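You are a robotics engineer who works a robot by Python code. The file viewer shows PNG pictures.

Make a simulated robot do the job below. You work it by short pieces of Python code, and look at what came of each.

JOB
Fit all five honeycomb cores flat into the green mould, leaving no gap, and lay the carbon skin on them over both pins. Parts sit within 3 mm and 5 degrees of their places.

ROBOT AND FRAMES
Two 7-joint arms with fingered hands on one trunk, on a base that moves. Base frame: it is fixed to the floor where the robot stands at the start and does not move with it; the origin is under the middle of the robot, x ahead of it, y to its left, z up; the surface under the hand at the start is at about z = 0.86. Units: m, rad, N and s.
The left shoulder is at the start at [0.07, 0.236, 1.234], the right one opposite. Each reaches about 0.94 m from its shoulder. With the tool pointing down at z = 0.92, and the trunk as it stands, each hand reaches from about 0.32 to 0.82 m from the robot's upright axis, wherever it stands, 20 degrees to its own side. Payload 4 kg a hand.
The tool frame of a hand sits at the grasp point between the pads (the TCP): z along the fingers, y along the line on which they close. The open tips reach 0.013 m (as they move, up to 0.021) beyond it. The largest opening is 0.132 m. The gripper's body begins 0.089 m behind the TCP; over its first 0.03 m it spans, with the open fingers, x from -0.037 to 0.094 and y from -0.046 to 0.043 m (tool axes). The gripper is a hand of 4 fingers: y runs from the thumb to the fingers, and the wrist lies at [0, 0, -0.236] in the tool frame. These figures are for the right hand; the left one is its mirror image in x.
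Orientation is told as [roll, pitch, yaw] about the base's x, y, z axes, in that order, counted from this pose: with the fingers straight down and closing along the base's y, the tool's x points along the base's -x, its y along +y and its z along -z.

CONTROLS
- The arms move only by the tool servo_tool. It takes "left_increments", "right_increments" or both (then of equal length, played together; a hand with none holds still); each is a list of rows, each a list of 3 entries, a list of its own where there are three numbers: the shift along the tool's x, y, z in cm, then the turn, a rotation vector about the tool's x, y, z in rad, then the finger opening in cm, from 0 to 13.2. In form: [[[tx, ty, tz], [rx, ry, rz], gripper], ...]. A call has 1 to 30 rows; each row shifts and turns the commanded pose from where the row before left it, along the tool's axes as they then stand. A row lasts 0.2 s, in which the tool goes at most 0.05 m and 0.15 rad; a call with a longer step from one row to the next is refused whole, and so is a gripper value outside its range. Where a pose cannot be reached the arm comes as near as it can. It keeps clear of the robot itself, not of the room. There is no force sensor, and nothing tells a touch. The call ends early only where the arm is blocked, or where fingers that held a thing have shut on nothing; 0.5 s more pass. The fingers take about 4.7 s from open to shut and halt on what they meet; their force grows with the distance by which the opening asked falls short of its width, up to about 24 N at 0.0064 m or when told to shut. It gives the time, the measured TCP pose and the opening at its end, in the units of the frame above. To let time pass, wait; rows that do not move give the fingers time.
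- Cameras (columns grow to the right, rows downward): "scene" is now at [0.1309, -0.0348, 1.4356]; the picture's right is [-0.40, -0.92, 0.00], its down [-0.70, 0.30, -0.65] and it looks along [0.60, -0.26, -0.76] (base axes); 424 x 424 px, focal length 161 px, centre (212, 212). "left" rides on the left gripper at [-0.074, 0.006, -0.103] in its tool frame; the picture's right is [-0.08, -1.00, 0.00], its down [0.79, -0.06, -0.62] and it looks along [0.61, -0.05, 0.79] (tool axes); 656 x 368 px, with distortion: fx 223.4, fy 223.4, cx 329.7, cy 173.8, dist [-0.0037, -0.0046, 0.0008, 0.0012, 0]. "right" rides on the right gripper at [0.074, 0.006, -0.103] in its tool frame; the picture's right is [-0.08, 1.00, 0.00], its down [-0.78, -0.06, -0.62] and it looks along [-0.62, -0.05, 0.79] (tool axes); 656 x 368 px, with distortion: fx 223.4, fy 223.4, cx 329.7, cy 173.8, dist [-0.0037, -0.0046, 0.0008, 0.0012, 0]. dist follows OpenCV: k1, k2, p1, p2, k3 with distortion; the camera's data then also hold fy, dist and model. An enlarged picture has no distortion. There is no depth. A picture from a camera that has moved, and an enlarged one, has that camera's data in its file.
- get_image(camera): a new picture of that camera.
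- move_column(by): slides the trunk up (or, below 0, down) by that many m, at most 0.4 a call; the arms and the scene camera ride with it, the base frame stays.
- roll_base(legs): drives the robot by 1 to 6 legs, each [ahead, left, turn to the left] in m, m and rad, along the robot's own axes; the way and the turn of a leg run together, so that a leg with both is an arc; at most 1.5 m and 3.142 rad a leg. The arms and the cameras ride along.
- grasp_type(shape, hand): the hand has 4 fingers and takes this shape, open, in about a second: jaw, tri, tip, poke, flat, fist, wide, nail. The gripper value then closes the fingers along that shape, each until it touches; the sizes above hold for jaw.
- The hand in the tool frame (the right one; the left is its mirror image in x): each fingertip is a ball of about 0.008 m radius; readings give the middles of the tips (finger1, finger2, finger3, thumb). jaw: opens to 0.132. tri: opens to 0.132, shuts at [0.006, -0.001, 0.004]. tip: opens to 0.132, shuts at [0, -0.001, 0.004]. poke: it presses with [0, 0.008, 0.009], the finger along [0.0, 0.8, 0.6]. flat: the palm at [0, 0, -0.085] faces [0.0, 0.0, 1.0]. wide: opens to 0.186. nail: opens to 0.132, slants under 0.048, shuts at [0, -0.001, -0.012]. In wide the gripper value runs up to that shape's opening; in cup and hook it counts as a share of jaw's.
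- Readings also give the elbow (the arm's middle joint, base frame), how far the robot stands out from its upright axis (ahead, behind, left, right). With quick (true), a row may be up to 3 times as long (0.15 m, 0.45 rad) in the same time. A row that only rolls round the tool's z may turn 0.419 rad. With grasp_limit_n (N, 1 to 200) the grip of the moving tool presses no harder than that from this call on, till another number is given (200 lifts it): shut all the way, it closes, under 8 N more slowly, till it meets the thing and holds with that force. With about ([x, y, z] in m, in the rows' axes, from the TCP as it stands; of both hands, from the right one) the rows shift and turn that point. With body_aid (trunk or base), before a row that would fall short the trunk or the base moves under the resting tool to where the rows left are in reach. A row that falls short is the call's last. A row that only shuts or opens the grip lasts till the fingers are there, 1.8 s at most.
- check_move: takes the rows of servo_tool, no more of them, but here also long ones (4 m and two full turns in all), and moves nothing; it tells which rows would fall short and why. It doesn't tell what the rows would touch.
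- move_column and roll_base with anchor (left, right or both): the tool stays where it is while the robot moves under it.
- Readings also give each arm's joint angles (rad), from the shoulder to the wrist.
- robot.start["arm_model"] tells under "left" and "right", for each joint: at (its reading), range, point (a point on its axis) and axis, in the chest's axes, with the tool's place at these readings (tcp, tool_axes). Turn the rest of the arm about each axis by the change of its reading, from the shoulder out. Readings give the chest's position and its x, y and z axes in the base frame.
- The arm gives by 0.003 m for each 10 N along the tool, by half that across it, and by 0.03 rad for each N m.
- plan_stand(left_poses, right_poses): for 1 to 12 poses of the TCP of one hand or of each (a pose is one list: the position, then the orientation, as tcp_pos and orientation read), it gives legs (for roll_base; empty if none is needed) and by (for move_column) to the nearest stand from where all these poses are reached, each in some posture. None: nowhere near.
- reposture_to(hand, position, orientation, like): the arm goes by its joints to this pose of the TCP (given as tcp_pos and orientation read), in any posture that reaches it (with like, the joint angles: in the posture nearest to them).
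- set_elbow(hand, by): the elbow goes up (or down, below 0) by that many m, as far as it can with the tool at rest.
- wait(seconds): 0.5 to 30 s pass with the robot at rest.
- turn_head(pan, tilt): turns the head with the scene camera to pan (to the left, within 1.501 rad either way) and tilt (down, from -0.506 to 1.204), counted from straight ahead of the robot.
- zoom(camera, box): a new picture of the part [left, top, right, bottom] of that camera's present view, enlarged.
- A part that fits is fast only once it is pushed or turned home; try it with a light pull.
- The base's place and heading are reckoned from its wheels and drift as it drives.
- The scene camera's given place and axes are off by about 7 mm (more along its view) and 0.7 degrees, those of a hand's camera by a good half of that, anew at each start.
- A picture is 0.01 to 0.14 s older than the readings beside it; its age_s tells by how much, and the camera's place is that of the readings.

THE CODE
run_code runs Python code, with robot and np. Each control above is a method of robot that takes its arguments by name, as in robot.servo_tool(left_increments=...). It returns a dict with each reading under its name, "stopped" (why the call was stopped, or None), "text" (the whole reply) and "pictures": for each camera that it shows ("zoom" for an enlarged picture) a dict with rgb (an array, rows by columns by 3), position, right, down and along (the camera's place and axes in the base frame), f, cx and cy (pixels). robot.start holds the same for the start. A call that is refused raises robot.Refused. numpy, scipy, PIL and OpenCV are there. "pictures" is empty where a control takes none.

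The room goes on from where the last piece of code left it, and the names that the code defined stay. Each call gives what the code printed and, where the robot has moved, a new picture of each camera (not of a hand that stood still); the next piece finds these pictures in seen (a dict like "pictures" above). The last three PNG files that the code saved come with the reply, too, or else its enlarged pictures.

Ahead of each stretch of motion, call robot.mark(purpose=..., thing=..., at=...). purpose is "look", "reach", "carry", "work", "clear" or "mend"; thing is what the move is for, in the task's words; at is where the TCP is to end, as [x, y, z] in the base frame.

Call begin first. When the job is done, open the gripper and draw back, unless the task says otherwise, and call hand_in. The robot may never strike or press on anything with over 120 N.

Request:
begin()

```text
The code runs in /workdir/runs/start0.
time_s: 0.0
left_tcp_pos: [0.5816, 0.0781, 1.1488]
left_orientation: [0.003, 0.002, 0.0]
left_grip_width: 0.1319
left_shape: jaw
left_fingertips: [[-0.0231, 0.0734, 0.0053], [0.0011, 0.0736, 0.0048], [0.0224, 0.0738, 0.0057], [0.0003, -0.0761, 0.0037]]
left_joint angles: [2.295, 0.148, -2.101, 1.312, -1.403, 0.785, -2.107]
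left_elbow: [0.343, 0.2594, 1.4539]
right_tcp_pos: [0.4446, -0.3633, 1.1382]
right_orientation: [0.002, 0.002, 0.001]
right_grip_width: 0.1318
right_shape: jaw
right_fingertips: [[0.023, 0.074, 0.0049], [0.0001, 0.0738, 0.0056], [-0.0225, 0.0744, 0.0051], [0.0005, -0.075, 0.0037]]
right_joint angles: [-0.223, 2.417, 0.377, 1.993, -1.19, 0.745, 0.838]
right_elbow: [0.1582, -0.4571, 1.4895]
trunk travel left (down, up): [-0.714, 0.226]
robot x, y, heading: [-0.0011, -0.0019, 0.001]
stands out: [0.682, 0.288, 0.34, 0.542]
chest position: [0.0047, -0.0017, 1.2354]
chest axes: [[1.0, 0.0, -0.0033], [0.0, 1.0, 0.0011], [0.0033, -0.0011, 1.0]]
head pan, tilt: [-0.41, 0.859]
at 0 s; pictures: scene, right, left
```

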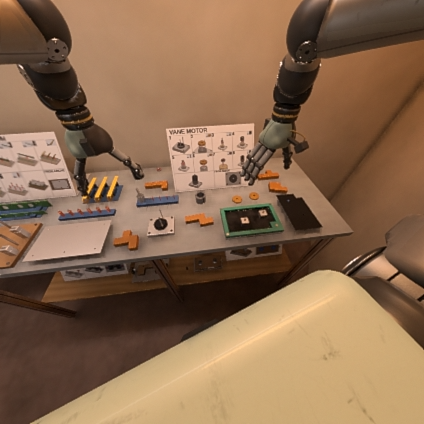

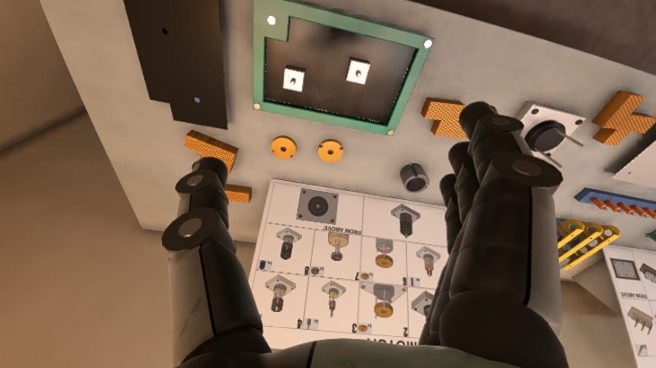

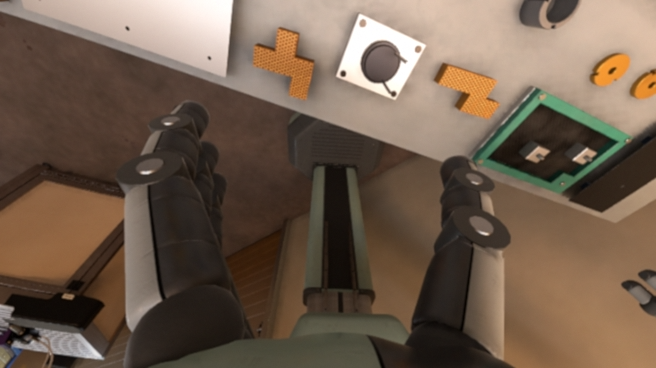

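```python
from PIL import Image
import cv2, json
print(robot.start.keys())
for k,p in robot.start['pictures'].items():
    print(k,{a:b for a,b in p.items() if a!='rgb'})
print(robot.start['arm_model'])
z1=robot.zoom(camera='scene',box=[210,160,330,250])
print(z1['text'])
z2=robot.zoom(camera='scene',box=[100,160,230,260])
z3=robot.zoom(camera='right',box=[220,0,460,150])
for z in (z1,z2,z3):
    print({a:(b if a!='rgb' else b.shape) for a,b in z['pictures']['zoom'].items()})
```

```text
dict_keys(['stopped', 'text', 'time_s', 'left_tcp_pos', 'left_orientation', 'left_grip_width', 'left_shape', 'left_fingertips', 'left_joint angles', 'left_elbow', 'right_tcp_pos', 'right_orientation', 'right_grip_width', 'right_shape', 'right_fingertips', 'right_joint angles', 'right_elbow', 'trunk travel left (down, up)', 'robot x, y, heading', 'stands out', 'chest position', 'chest axes', 'head pan, tilt', 'pictures', 'arm_model'])
scene {'position': array([ 0.1309, -0.0348,  1.4356]), 'right': array([-3.990e-01, -9.169e-01,  3.000e-04]), 'down': array([-0.6966,  0.3029, -0.6504]), 'along': array([ 0.5963, -0.2598, -0.7596]), 'f': 161.3, 'cx': 212.0, 'cy': 212.0, 'age_s': 0.096}
right {'position': array([ 0.3727, -0.3579,  1.2423]), 'right': array([0.0761, 0.9971, 0.003 ]), 'down': array([ 0.7854, -0.0617,  0.6158]), 'along': array([ 0.6142, -0.0445, -0.7878]), 'f': 223.4, 'cx': 329.7, 'cy': 173.8, 'fy': 223.4, 'dist': array([-0.0037, -0.0046,  0.0008,  0.0012,  0.    ]), 'model': 'radial', 'age_s': 0.069}
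left {'position': array([0.655 , 0.0831, 1.2511]), 'right': array([ 0.0769, -0.997 , -0.0014]), 'down': array([-0.784 , -0.0614,  0.6177]), 'along': array([-0.616 , -0.0464, -0.7864]), 'f': 223.4, 'cx': 329.7, 'cy': 173.8, 'fy': 223.4, 'dist': array([-0.0037, -0.0046,  0.0008,  0.0012,  0.    ]), 'model': 'radial', 'age_s': 0.087}
{'left': {'at': [2.29563, 0.14888, -2.1012, 1.31301, -1.40255, 0.78627, -2.10696], 'range': [[-1.15192, 2.96706], [-0.40143, 2.56563], [-2.56563, 2.56563], [0.03491, 2.51327], [-1.46608, 1.46608], [-2.00713, 2.00713], [-3.00197, 3.00197]], 'point': [[0.0659, 0.1636, 0.0003], [0.0659, 0.2369, 0.0002], [0.1428, 0.2524, 0.0688], [0.3359, 0.2618, 0.2196], [0.5246, 0.0526, 0.2099], [0.5727, 0.0809, 0.1547], [0.573, 0.0809, 0.0997]], 'axis': [[0.0, -1.0, 0.0011], [-0.6655, 0.0008, 0.7464], [-0.7382, -0.149, -0.6579], [0.518, 0.4995, -0.6943], [-0.6036, -0.3617, -0.7105], [-0.5107, 0.8597, -0.0037], [-0.0054, 0.0011, 1.0]], 'slides': [False, False, False, False, False, False, False], 'tcp': [0.574, 0.0807, -0.0816], 'tool_axes': [[-1.0, 0.0001, -0.0054], [0.0001, 1.0, -0.0011], [0.0054, -0.0011, -1.0]]}, 'right': {'at': [-0.22375, 2.41728, 0.37647, 1.99264, -1.19119, 0.74456, 0.83828], 'range': [[-1.15192, 2.96706], [-0.40143, 2.56563], [-2.56563, 2.56563], [0.03491, 2.51327], [-1.46608, 1.46608], [-2.00713, 2.00713], [-3.00197, 3.00197]], 'point': [[0.0659, -0.1609, 0.0007], [0.0659, -0.2341, 0.0008], [0.083, -0.3031, 0.077], [0.153, -0.4554, 0.256], [0.3968, -0.3245, 0.2021], [0.4366, -0.3601, 0.1447], [0.437, -0.3602, 0.0897]], 'axis': [[0.0, -1.0, 0.0011], [-0.9758, 0.0002, 0.2187], [0.1638, -0.6618, 0.7316], [-0.224, 0.6973, 0.6809], [0.5428, -0.491, 0.6814], [0.6688, 0.7435, 0.0029], [0.0057, -0.0012, -1.0]], 'slides': [False, False, False, False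, False, False, False], 'tcp': [0.438, -0.3604, -0.0917], 'tool_axes': [[-1.0, 0.0, -0.0057], [0.0, 1.0, -0.0012], [0.0057, -0.0012, -1.0]]}}
3.53 times; it has an f, cx and cy of its own
{'position': array([ 0.1309, -0.0348,  1.4356]), 'right': array([-3.990e-01, -9.169e-01,  3.000e-04]), 'down': array([-0.6966,  0.3029, -0.6504]), 'along': array([ 0.5963, -0.2598, -0.7596]), 'f': 569.8, 'cx': 7.1, 'cy': 236.7, 'age_s': 0.096, 'rgb': (424, 424, 3)}
{'position': array([ 0.1309, -0.0348,  1.4356]), 'right': array([-3.990e-01, -9.169e-01,  3.000e-04]), 'down': array([-0.6966,  0.3029, -0.6504]), 'along': array([ 0.5963, -0.2598, -0.7596]), 'f': 526.0, 'cx': 365.3, 'cy': 218.5, 'age_s': 0.096, 'rgb': (424, 424, 3)}
{'position': array([ 0.3727, -0.3579,  1.2423]), 'right': array([0.0761, 0.9971, 0.003 ]), 'down': array([ 0.7854, -0.0617,  0.6158]), 'along': array([ 0.6142, -0.0445, -0.7878]), 'f': 549.2, 'cx': 303.1, 'cy': 431.4, 'age_s': 0.069, 'rgb': (373, 656, 3)}
at 0 s; pictures: 002_zoom.png, 003_zoom.png, 004_zoom.png
```

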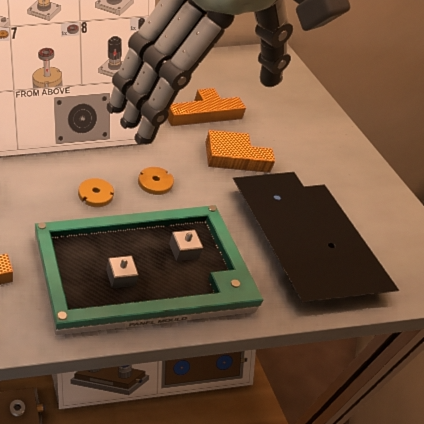

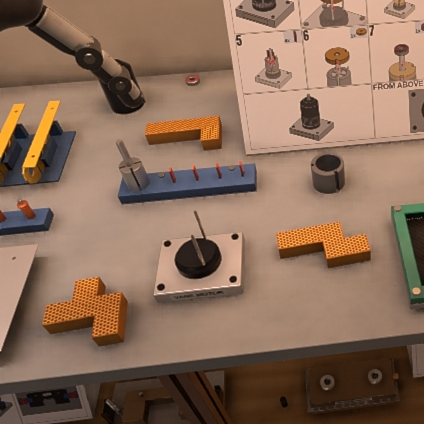

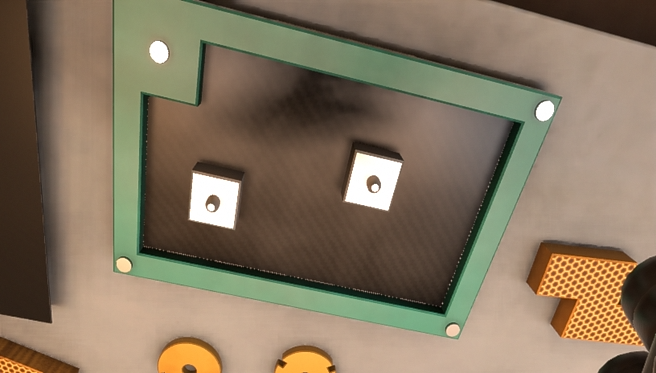

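```python
Z={}
def zm(name,cam,box):
    r=robot.zoom(camera=cam,box=box); Z[name]=r['pictures']['zoom']; return Z[name]
def save(img,name,s=1):
    im=Image.fromarray(np.asarray(img).astype(np.uint8))
    if s!=1: im=im.resize((int(im.width*s),int(im.height*s)),Image.LANCZOS)
    im.save(name)
a=zm('sA','scene',[245,155,305,215])
b=zm('sB','scene',[125,160,185,220])
c=zm('sC','scene',[100,210,160,270])
d=zm('sD','scene',[170,190,230,250])
e=zm('sM','scene',[215,185,285,255])
f=zm('sS','scene',[265,180,335,250])
save(np.vstack([np.hstack([a['rgb'],b['rgb']]),np.hstack([c['rgb'],d['rgb']])]),'a.png',1.5)
save(np.hstack([e['rgb'],f['rgb']]),'b.png',2)
save(robot.start['pictures']['scene']['rgb'],'c.png',3)
```

```text
at 0 s; pictures: a.png, b.png, c.png
```

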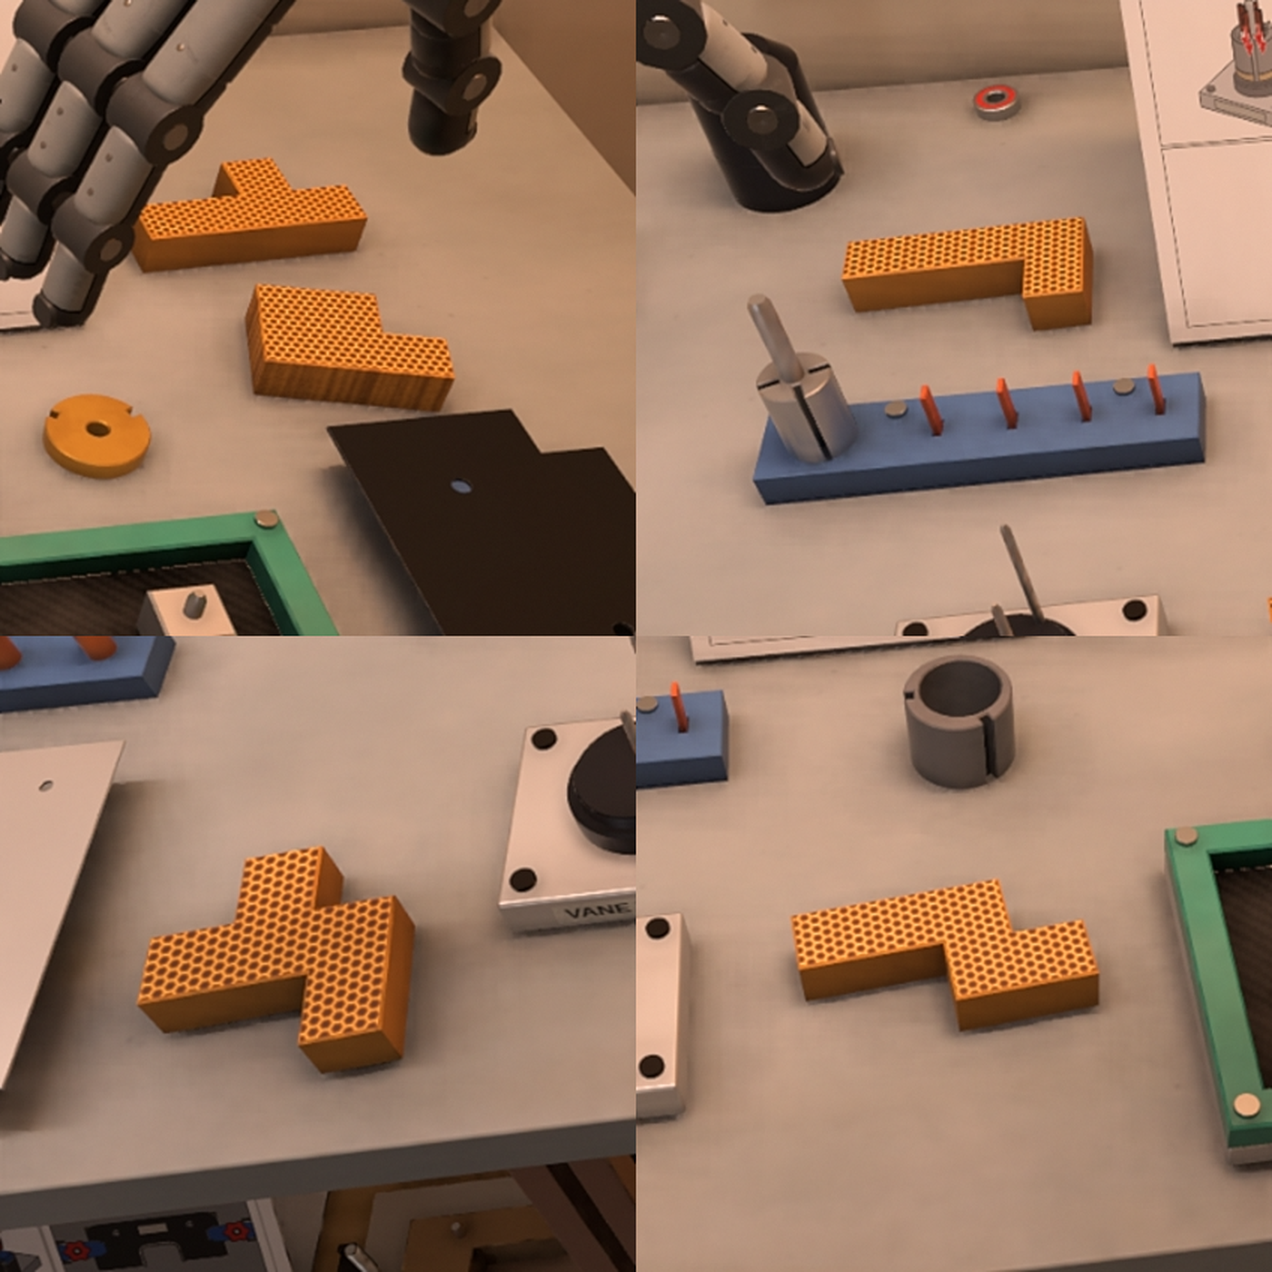

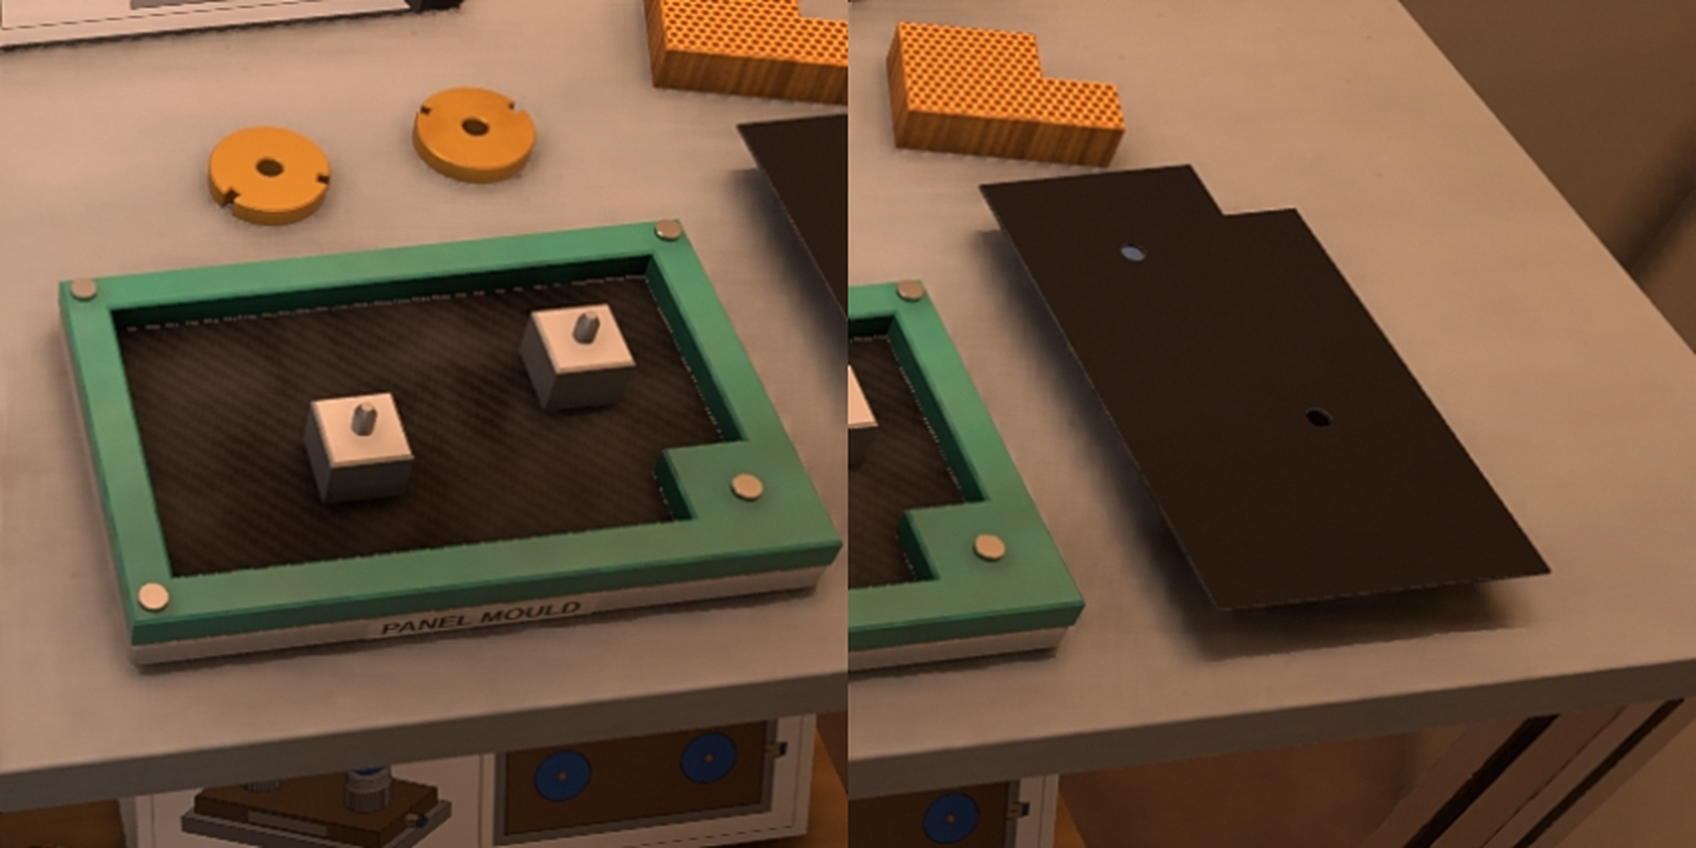

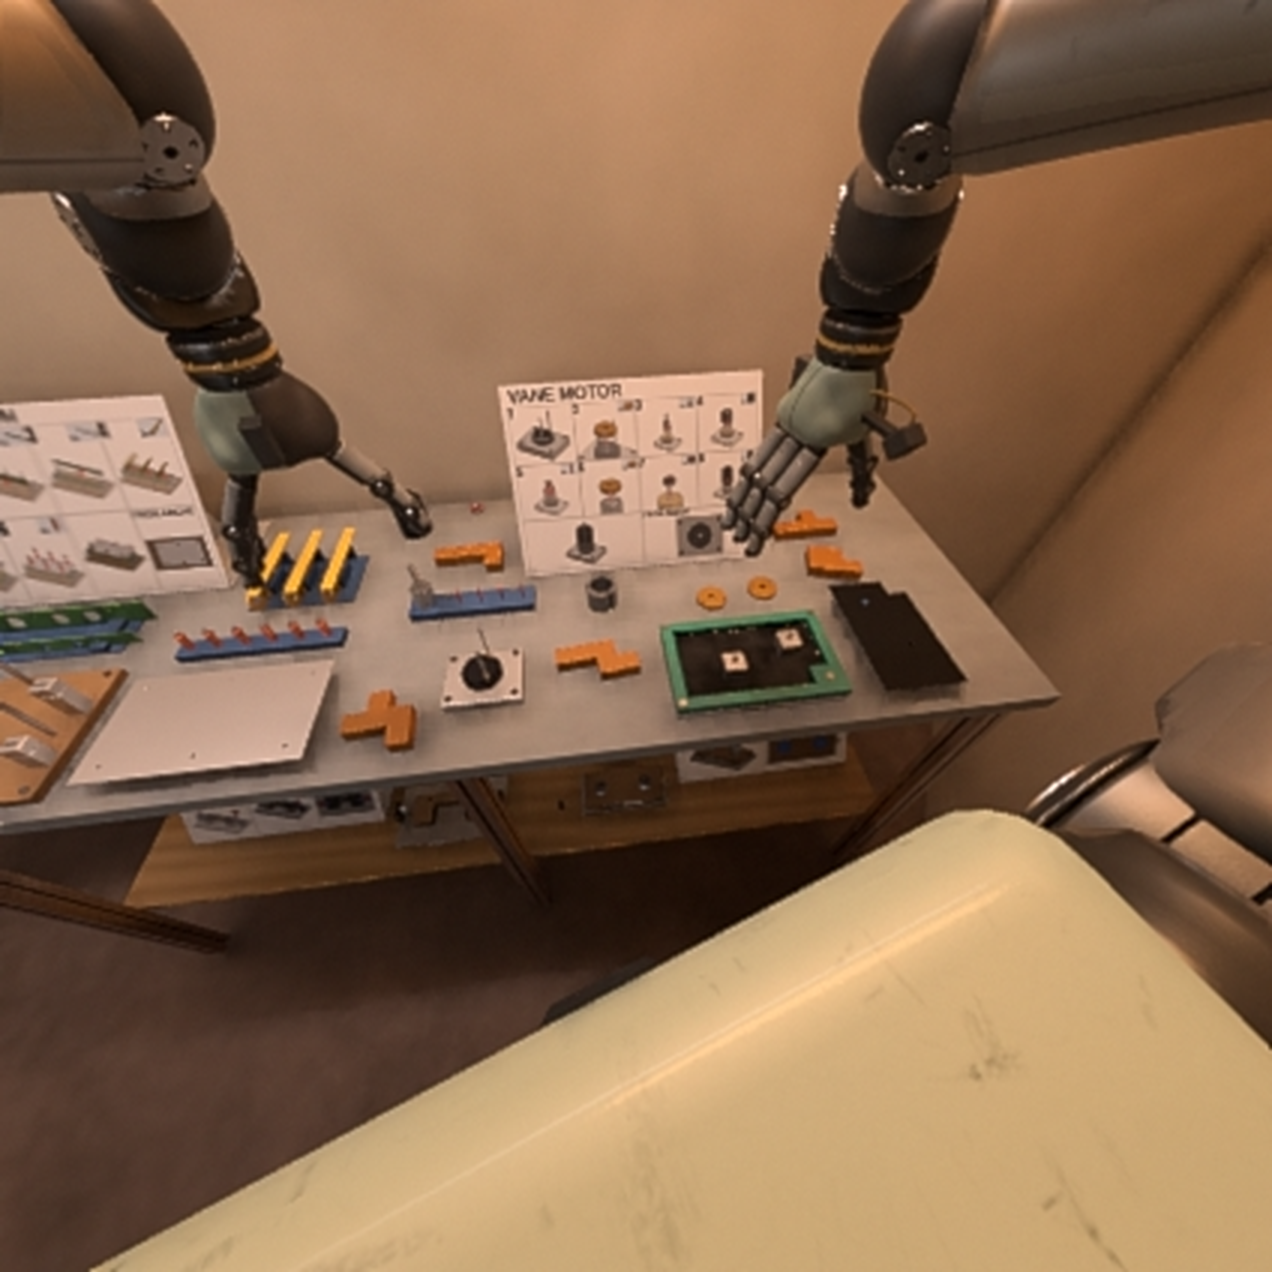

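```python
def camR(p): 
    R=np.array([p['right'],p['down'],p['along']]).T
    u,s,vt=np.linalg.svd(R); return u@vt
def proj(p,P):
    P=np.asarray(P,float); q=(P-np.asarray(p['position']))@camR(p)
    x=q[...,0]/q[...,2]; y=q[...,1]/q[...,2]
    if 'dist' in p:
        k1,k2,p1,p2,k3=p['dist']; r2=x*x+y*y; rad=1+k1*r2+k2*r2*r2+k3*r2**3
        x,y=x*rad+2*p1*x*y+p2*(r2+2*x*x), y*rad+p1*(r2+2*y*y)+2*p2*x*y
    return np.stack([p['f']*x+p['cx'],p.get('fy',p['f'])*y+p['cy']],-1)
def ray(p,uv):
    uv=np.asarray(uv,float).reshape(-1,2)
    if 'dist' in p:
        K=np.array([[p['f'],0,p['cx']],[0,p.get('fy',p['f']),p['cy']],[0,0,1]])
        xy=cv2.undistortPoints(uv.reshape(-1,1,2),K,np.asarray(p['dist'],float)).reshape(-1,2)
    else: xy=(uv-[p['cx'],p['cy']])/p['f']
    d=np.c_[xy,np.ones(len(xy))]@camR(p).T
    return d/np.linalg.norm(d,axis=1,keepdims=True)
def onz(p,uv,z):
    d=ray(p,uv); o=np.asarray(p['position']); return o+d*((z-o[2])/d[:,2])[:,None]
def ortho(p,x0,x1,y0,y1,z,res=0.001):
    xs=np.arange(x1,x0,-res); ys=np.arange(y1,y0,-res)
    X,Y=np.meshgrid(xs,ys,indexing='ij'); uv=proj(p,np.stack([X,Y,np.full_like(X,z)],-1)).astype(np.float32)
    return cv2.remap(p['rgb'],uv[...,0]-.5,uv[...,1]-.5,cv2.INTER_CUBIC)
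S0=robot.start['pictures']
zm('sAll','scene',[90,120,360,300])
for n,p in (('a',Z['sAll']),('b',S0['right']),('c',S0['left'])):
    o=ortho(p,0.2,0.95,-0.75,0.3,0.88).copy()
    for x in np.arange(0.2,0.95,0.1): 
        r=int((0.95-x)*1000); cv2.line(o,(0,r),(o.shape[1],r),(0,255,255),1); cv2.putText(o,f'{x:.1f}',(0,r-2),0,0.4,(255,255,0))
    for y in np.arange(-0.7,0.3,0.1): 
        c=int((0.3-y)*1000); cv2.line(o,(c,0),(c,o.shape[0]),(0,255,255),1); cv2.putText(o,f'{y:.1f}',(c+2,12),0,0.4,(255,255,0))
    save(o,n+'.png')
```

```text
at 0 s; pictures: a.png, b.png, c.png
```

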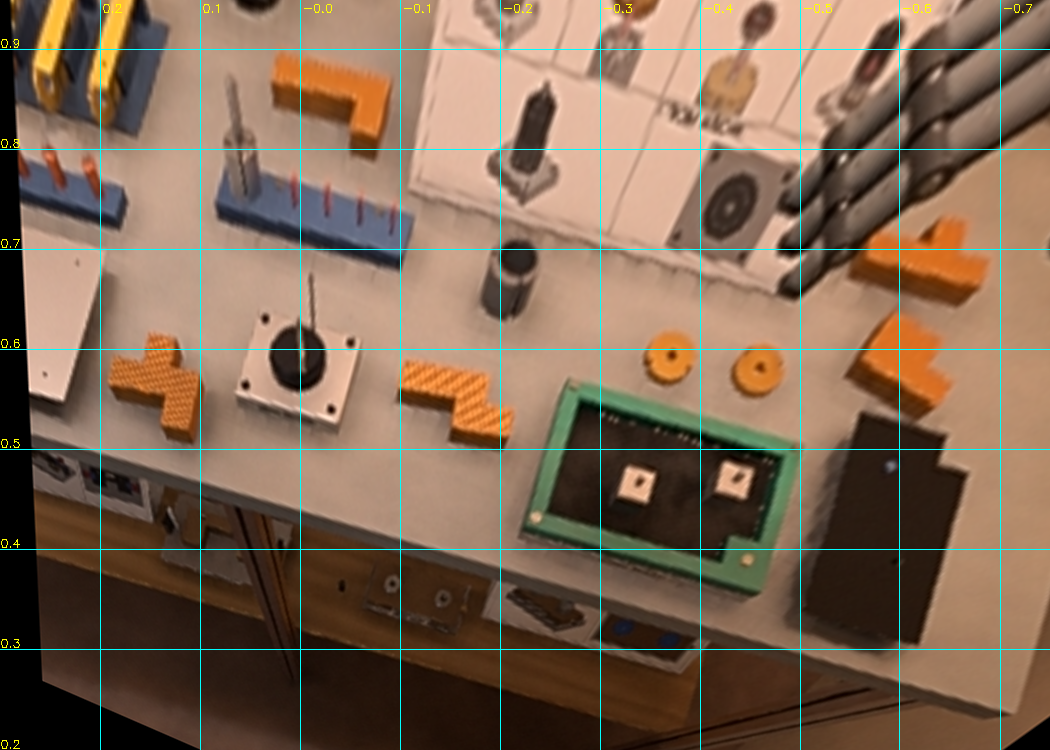

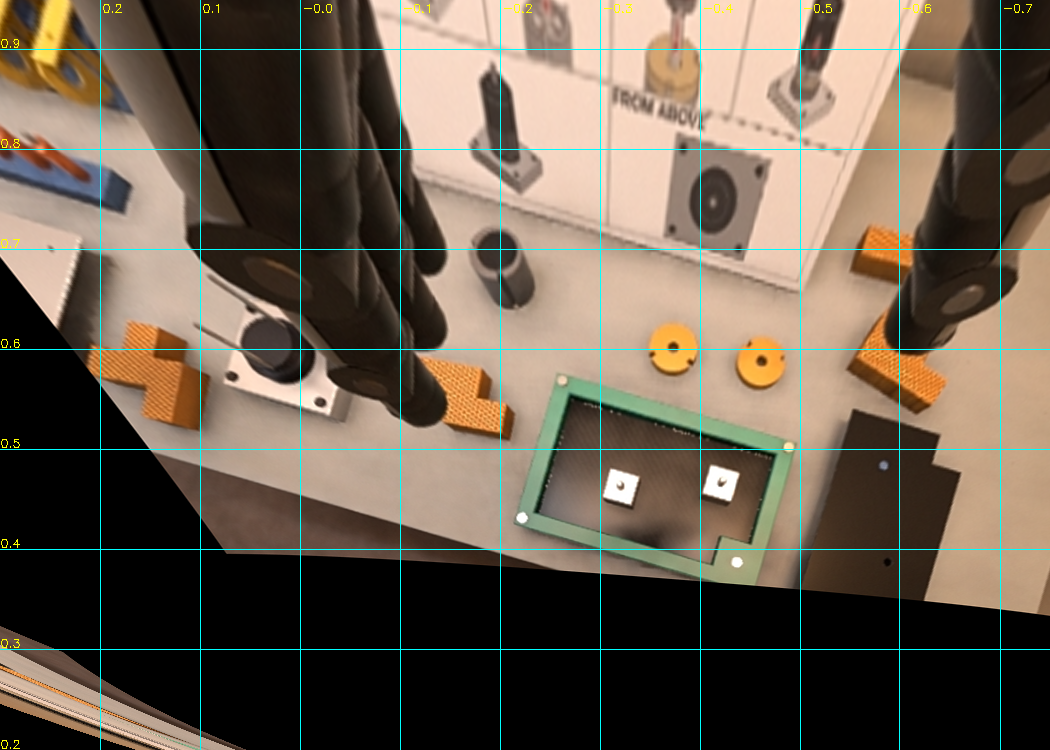

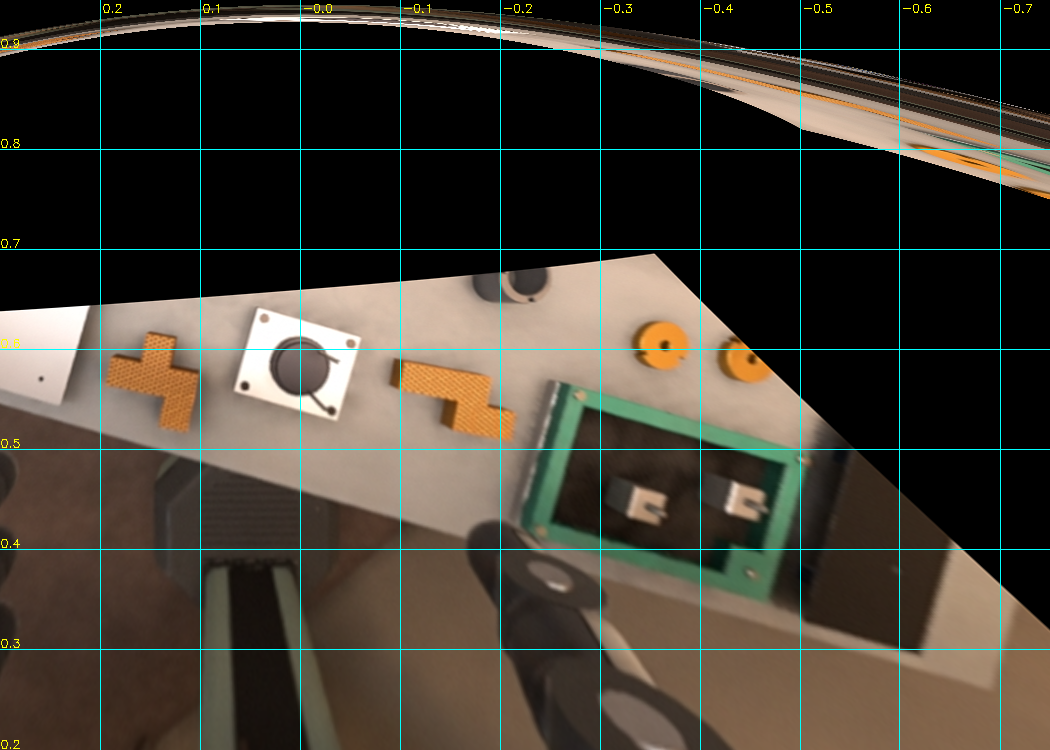

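```python
shapes={'F':['.X.','XXX','..X'],'N':['XXX.','..XX'],'L':['XXXX','...X'],'Y':['..X.','XXXX'],'P':['XX.','XXX']}
def cells(s): return [(r,c) for r,row in enumerate(s) for c,ch in enumerate(row) if ch=='X']
def norm(cs):
    r0=min(r for r,c in cs); c0=min(c for r,c in cs); return tuple(sorted((r-r0,c-c0) for r,c in cs))
free={(r,c) for r in range(4) for c in range(7)}-{(3,6),(2,2),(1,5)}
opts={}
for n,s in shapes.items():
    L=[]
    for fl in (0,1):
        cs=[(r,-c) if fl else (r,c) for r,c in cells(s)]
        for k in range(4):
            q=norm(cs)
            for r in range(4):
                for c in range(7):
                    t=frozenset((a+r,b+c) for a,b in q)
                    if t<=free: L.append((fl,k,t))
            cs=[(-c,r) for r,c in cs]  # CCW 90
    opts[n]=L
sols=[]
def rec(rem,names,acc):
    if not names: sols.append(dict(acc)); return
    for fl,k,t in opts[names[0]]:
        if t<=rem: rec(rem-t,names[1:],acc+[(names[0],(fl,k,t))])
rec(frozenset(free),list(shapes),[])
for s in sols:
    g=[['#']*7 for _ in range(4)]
    for n,(fl,k,t) in s.items():
        for r,c in t: g[r][c]=n
    print({n:v[:2] for n,v in s.items()}); print('\n'.join(''.join(r) for r in g))
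zm('rM1','right',[240,0,350,62]); zm('rM2','right',[335,10,445,72]); zm('rM3','right',[240,58,350,120]); zm('rM4','right',[325,75,435,137])
save(np.vstack([np.hstack([Z['rM1']['rgb'],Z['rM2']['rgb']]),np.hstack([Z['rM3']['rgb'],Z['rM4']['rgb']])]),'a.png')
zm('lM','left',[460,80,656,225]); save(Z['lM']['rgb'],'b.png',2)
zm('rS','right',[100,0,280,210]); save(Z['rS']['rgb'],'c.png',2)
```

```text
{'F': (0, 2), 'N': (0, 0), 'L': (0, 0), 'Y': (0, 0), 'P': (0, 3)}
NNNLLLL
PPNNF#L
PP#YFFF
PYYYYF#
at 0 s; pictures: a.png, b.png, c.png
```

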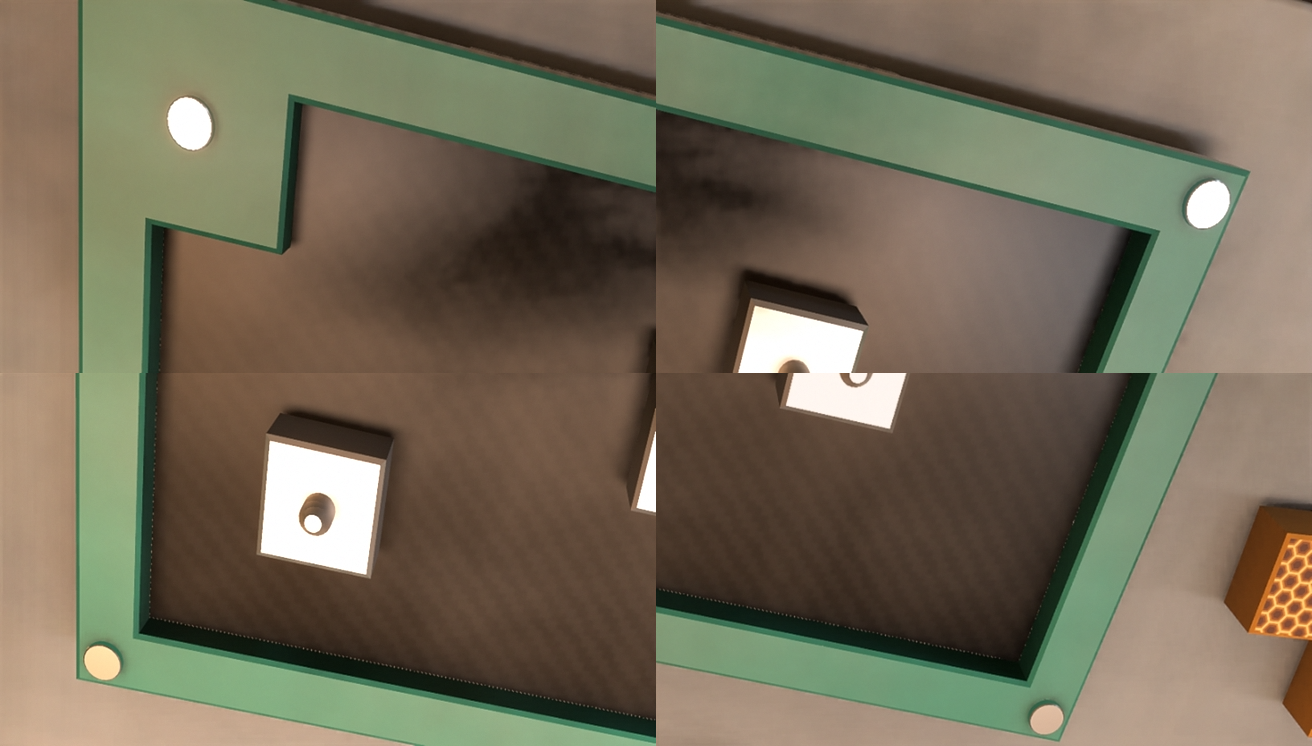

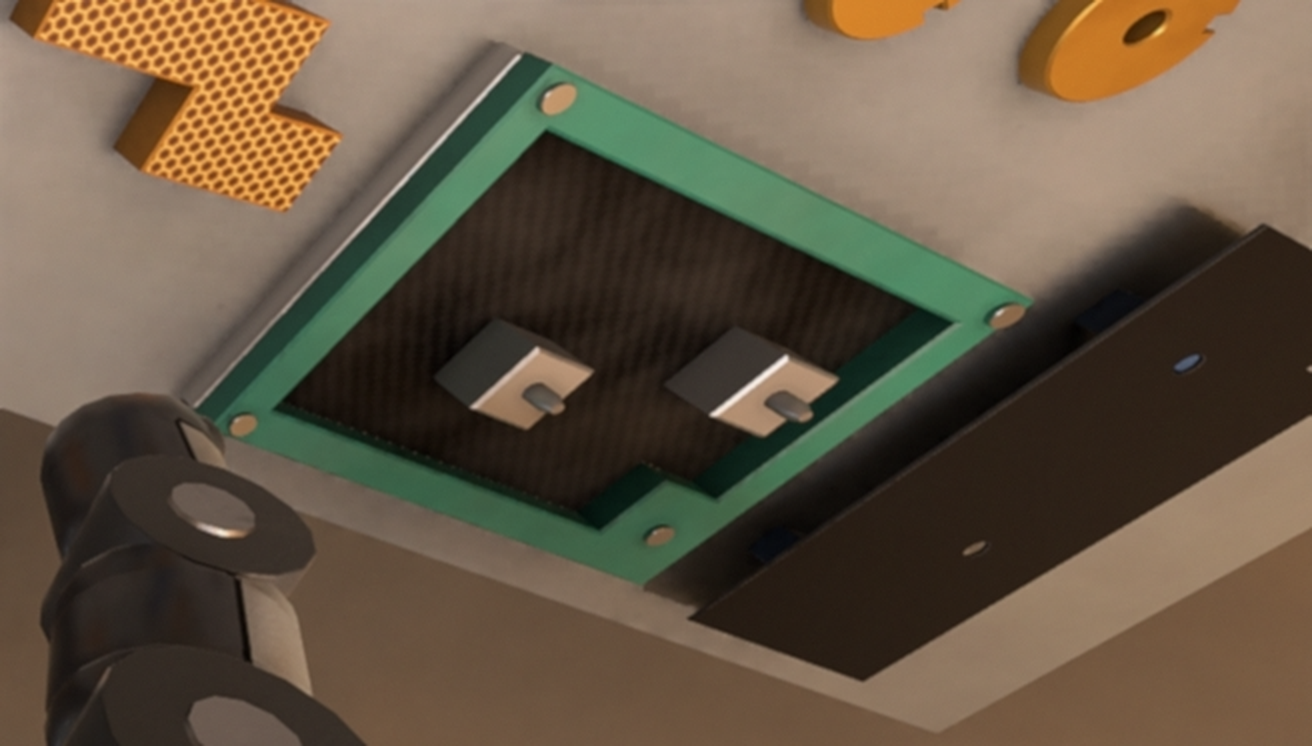

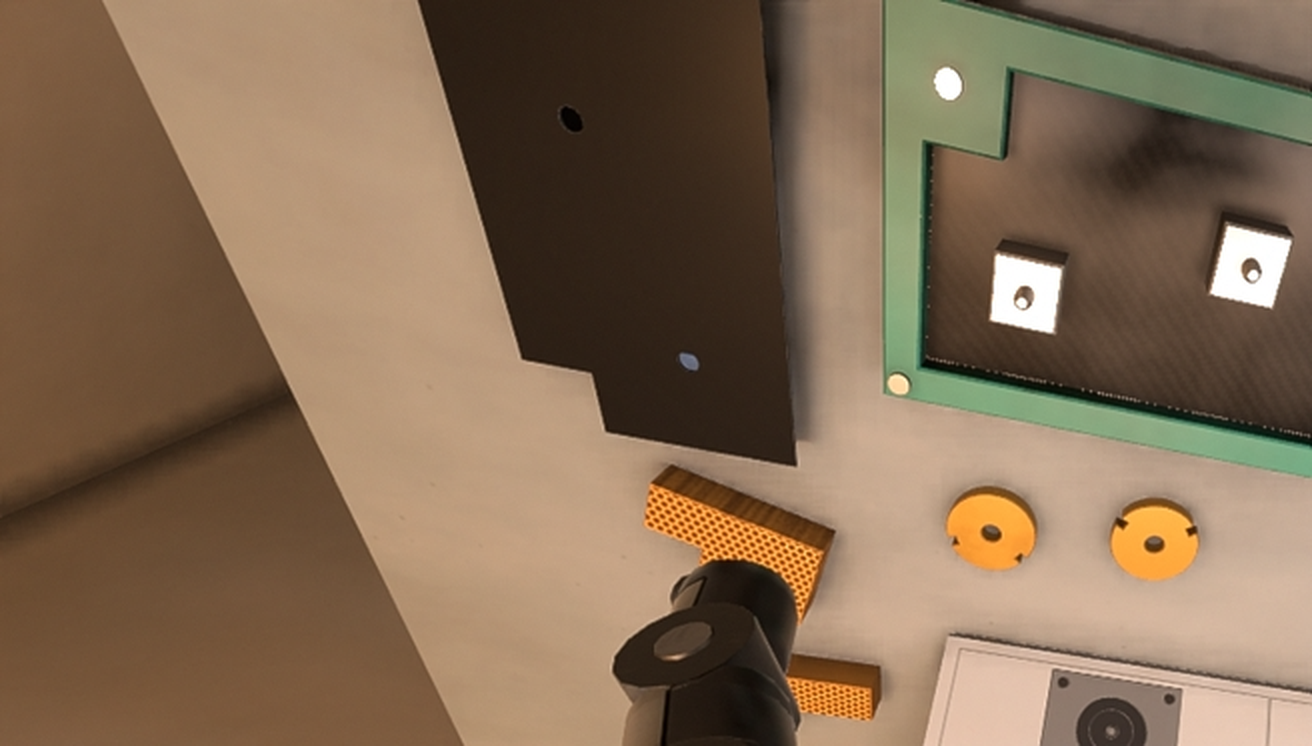

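```python
def tri(obs):
    A=np.zeros((3,3)); b=np.zeros(3); L=[]
    for p,uv in obs:
        d=ray(p,uv)[0]; o=np.asarray(p['position']); M=np.eye(3)-np.outer(d,d); A+=M; b+=M@o; L.append((M,o))
    X=np.linalg.solve(A,b); return X,[float(np.linalg.norm(M@(X-o))) for M,o in L]
h=lambda *a: np.array(a)/2
pts={'bFL':[('rM4',(391,345)),('lM',h(559,98)),('sM',h(84,288))],
'bFR':[('rM3',(102,289)),('lM',h(1007,317)),('sM',h(668,229))],
'bNL':[('rM2',(552,204)),('lM',h(243,424)),('sM',h(153,595))],
'bNo':[('rM1',(190,123)),('lM',h(659,535)),('sM',h(747,486))],
'iFL':[('rM4',(374,313)),('lM',h(547,128)),('sM',h(109,310))],
'iFR':[('rM3',(134,264)),('lM',h(961,322)),('sM',h(653,254))],
'iNL':[('rM2',(503,230)),('lM',h(272,408)),('sM',h(170,578))],
'n1':[('rM1',(289,95)),('lM',h(599,530)),('sM',h(694,519))],
'n2':[('rM1',(276,247)),('lM',h(668,481)),('sM',h(664,451))],
'n3':[('rM1',(146,218)),('lM',h(718,498)),('sM',h(748,440))],
'B2NR':[('rM3',(270,67)),('lM',h(765,435)),('sM',h(632,363))],
'B2NL':[('rM3',(380,91)),('lM',h(716,416)),('sM',h(554,371))],
'B2FL':[('rM3',(367,199)),('lM',h(789,358)),('sM',h(535,311))],
'B2FR':[('rM3',(261,177)),('lM',h(836,380)),('sM',h(608,305))],
'pin2':[('rM3',(313,150)),('lM',h(806,414)),('sM',h(591,315))],
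}
np.set_printoptions(precision=4,suppress=True,linewidth=160)
T={}
for k,o in pts.items():
    X,e=tri([(Z[n],uv) for n,uv in o]); T[k]=X; print(k,X,np.array(e))
print(np.linalg.norm(T['iFL']-T['iFR']),np.linalg.norm(T['iFL']-T['iNL']),np.linalg.norm(T['n1']-T['n2']),np.linalg.norm(T['n3']-T['n2']))
zm('lF','left',[215,22,355,102]); zm('lN','left',[410,58,520,122]); zm('rN','right',[395,88,505,150]); zm('rF','right',[546,85,656,150])
save(np.vstack([np.hstack([Z['lF']['rgb'],Z['lN']['rgb']]),np.hstack([Z['rN']['rgb'],Z['rF']['rgb']])]),'a.png')
for n in ['lF','lN','rN','rF','rM1','sM']: print(n,Z[n]['rgb'].shape,Z[n]['f'],Z[n]['cx'],Z[n]['cy'])
```

```text
bFL [ 0.559  -0.2673  0.8939] [0.003  0.0007 0.0031]
bFR [ 0.496  -0.4847  0.8932] [0.0024 0.001  0.0024]
bNL [ 0.4281 -0.229   0.8939] [0.0026 0.0006 0.0029]
bNo [ 0.3858 -0.4353  0.8922] [0.0023 0.001  0.0026]
iFL [ 0.5487 -0.2725  0.8911] [0.0039 0.0006 0.0039]
iFR [ 0.491  -0.4756  0.889 ] [0.0027 0.0007 0.0025]
iNL [ 0.4337 -0.2386  0.8907] [0.0025 0.001  0.0028]
n1 [ 0.3833 -0.4132  0.8883] [0.0017 0.0008 0.0022]
n2 [ 0.4113 -0.4216  0.8889] [0.0019 0.0004 0.0021]
n3 [ 0.4035 -0.451   0.8881] [0.0022 0.0009 0.0028]
B2NR [ 0.4432 -0.4275  0.8998] [0.0026 0.0005 0.0026]
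B2NL [ 0.4507 -0.401   0.9001] [0.002  0.0006 0.0016]
B2FL [ 0.4764 -0.4091  0.9003] [0.002  0.0008 0.0024]
B2FR [ 0.4687 -0.435   0.8999] [0.0024 0.001  0.0028]
pin2 [ 0.4601 -0.4186  0.9115] [0.0023 0.0007 0.0025]
0.2111103135590094 0.1199289053184981 0.029243350717899547 0.030377439682151005
lF (373, 656, 3) 1026.2 535.6 703.0
lN (373, 656, 3) 1283.1 -452.5 670.6
rN (373, 656, 3) 1325.3 -387.5 513.0
rF (373, 656, 3) 1220.7 -1186.3 504.4
rM1 (373, 656, 3) 1315.9 535.1 1032.7
sM (424, 424, 3) 976.8 -18.2 163.5
at 0 s; pictures: a.png
```

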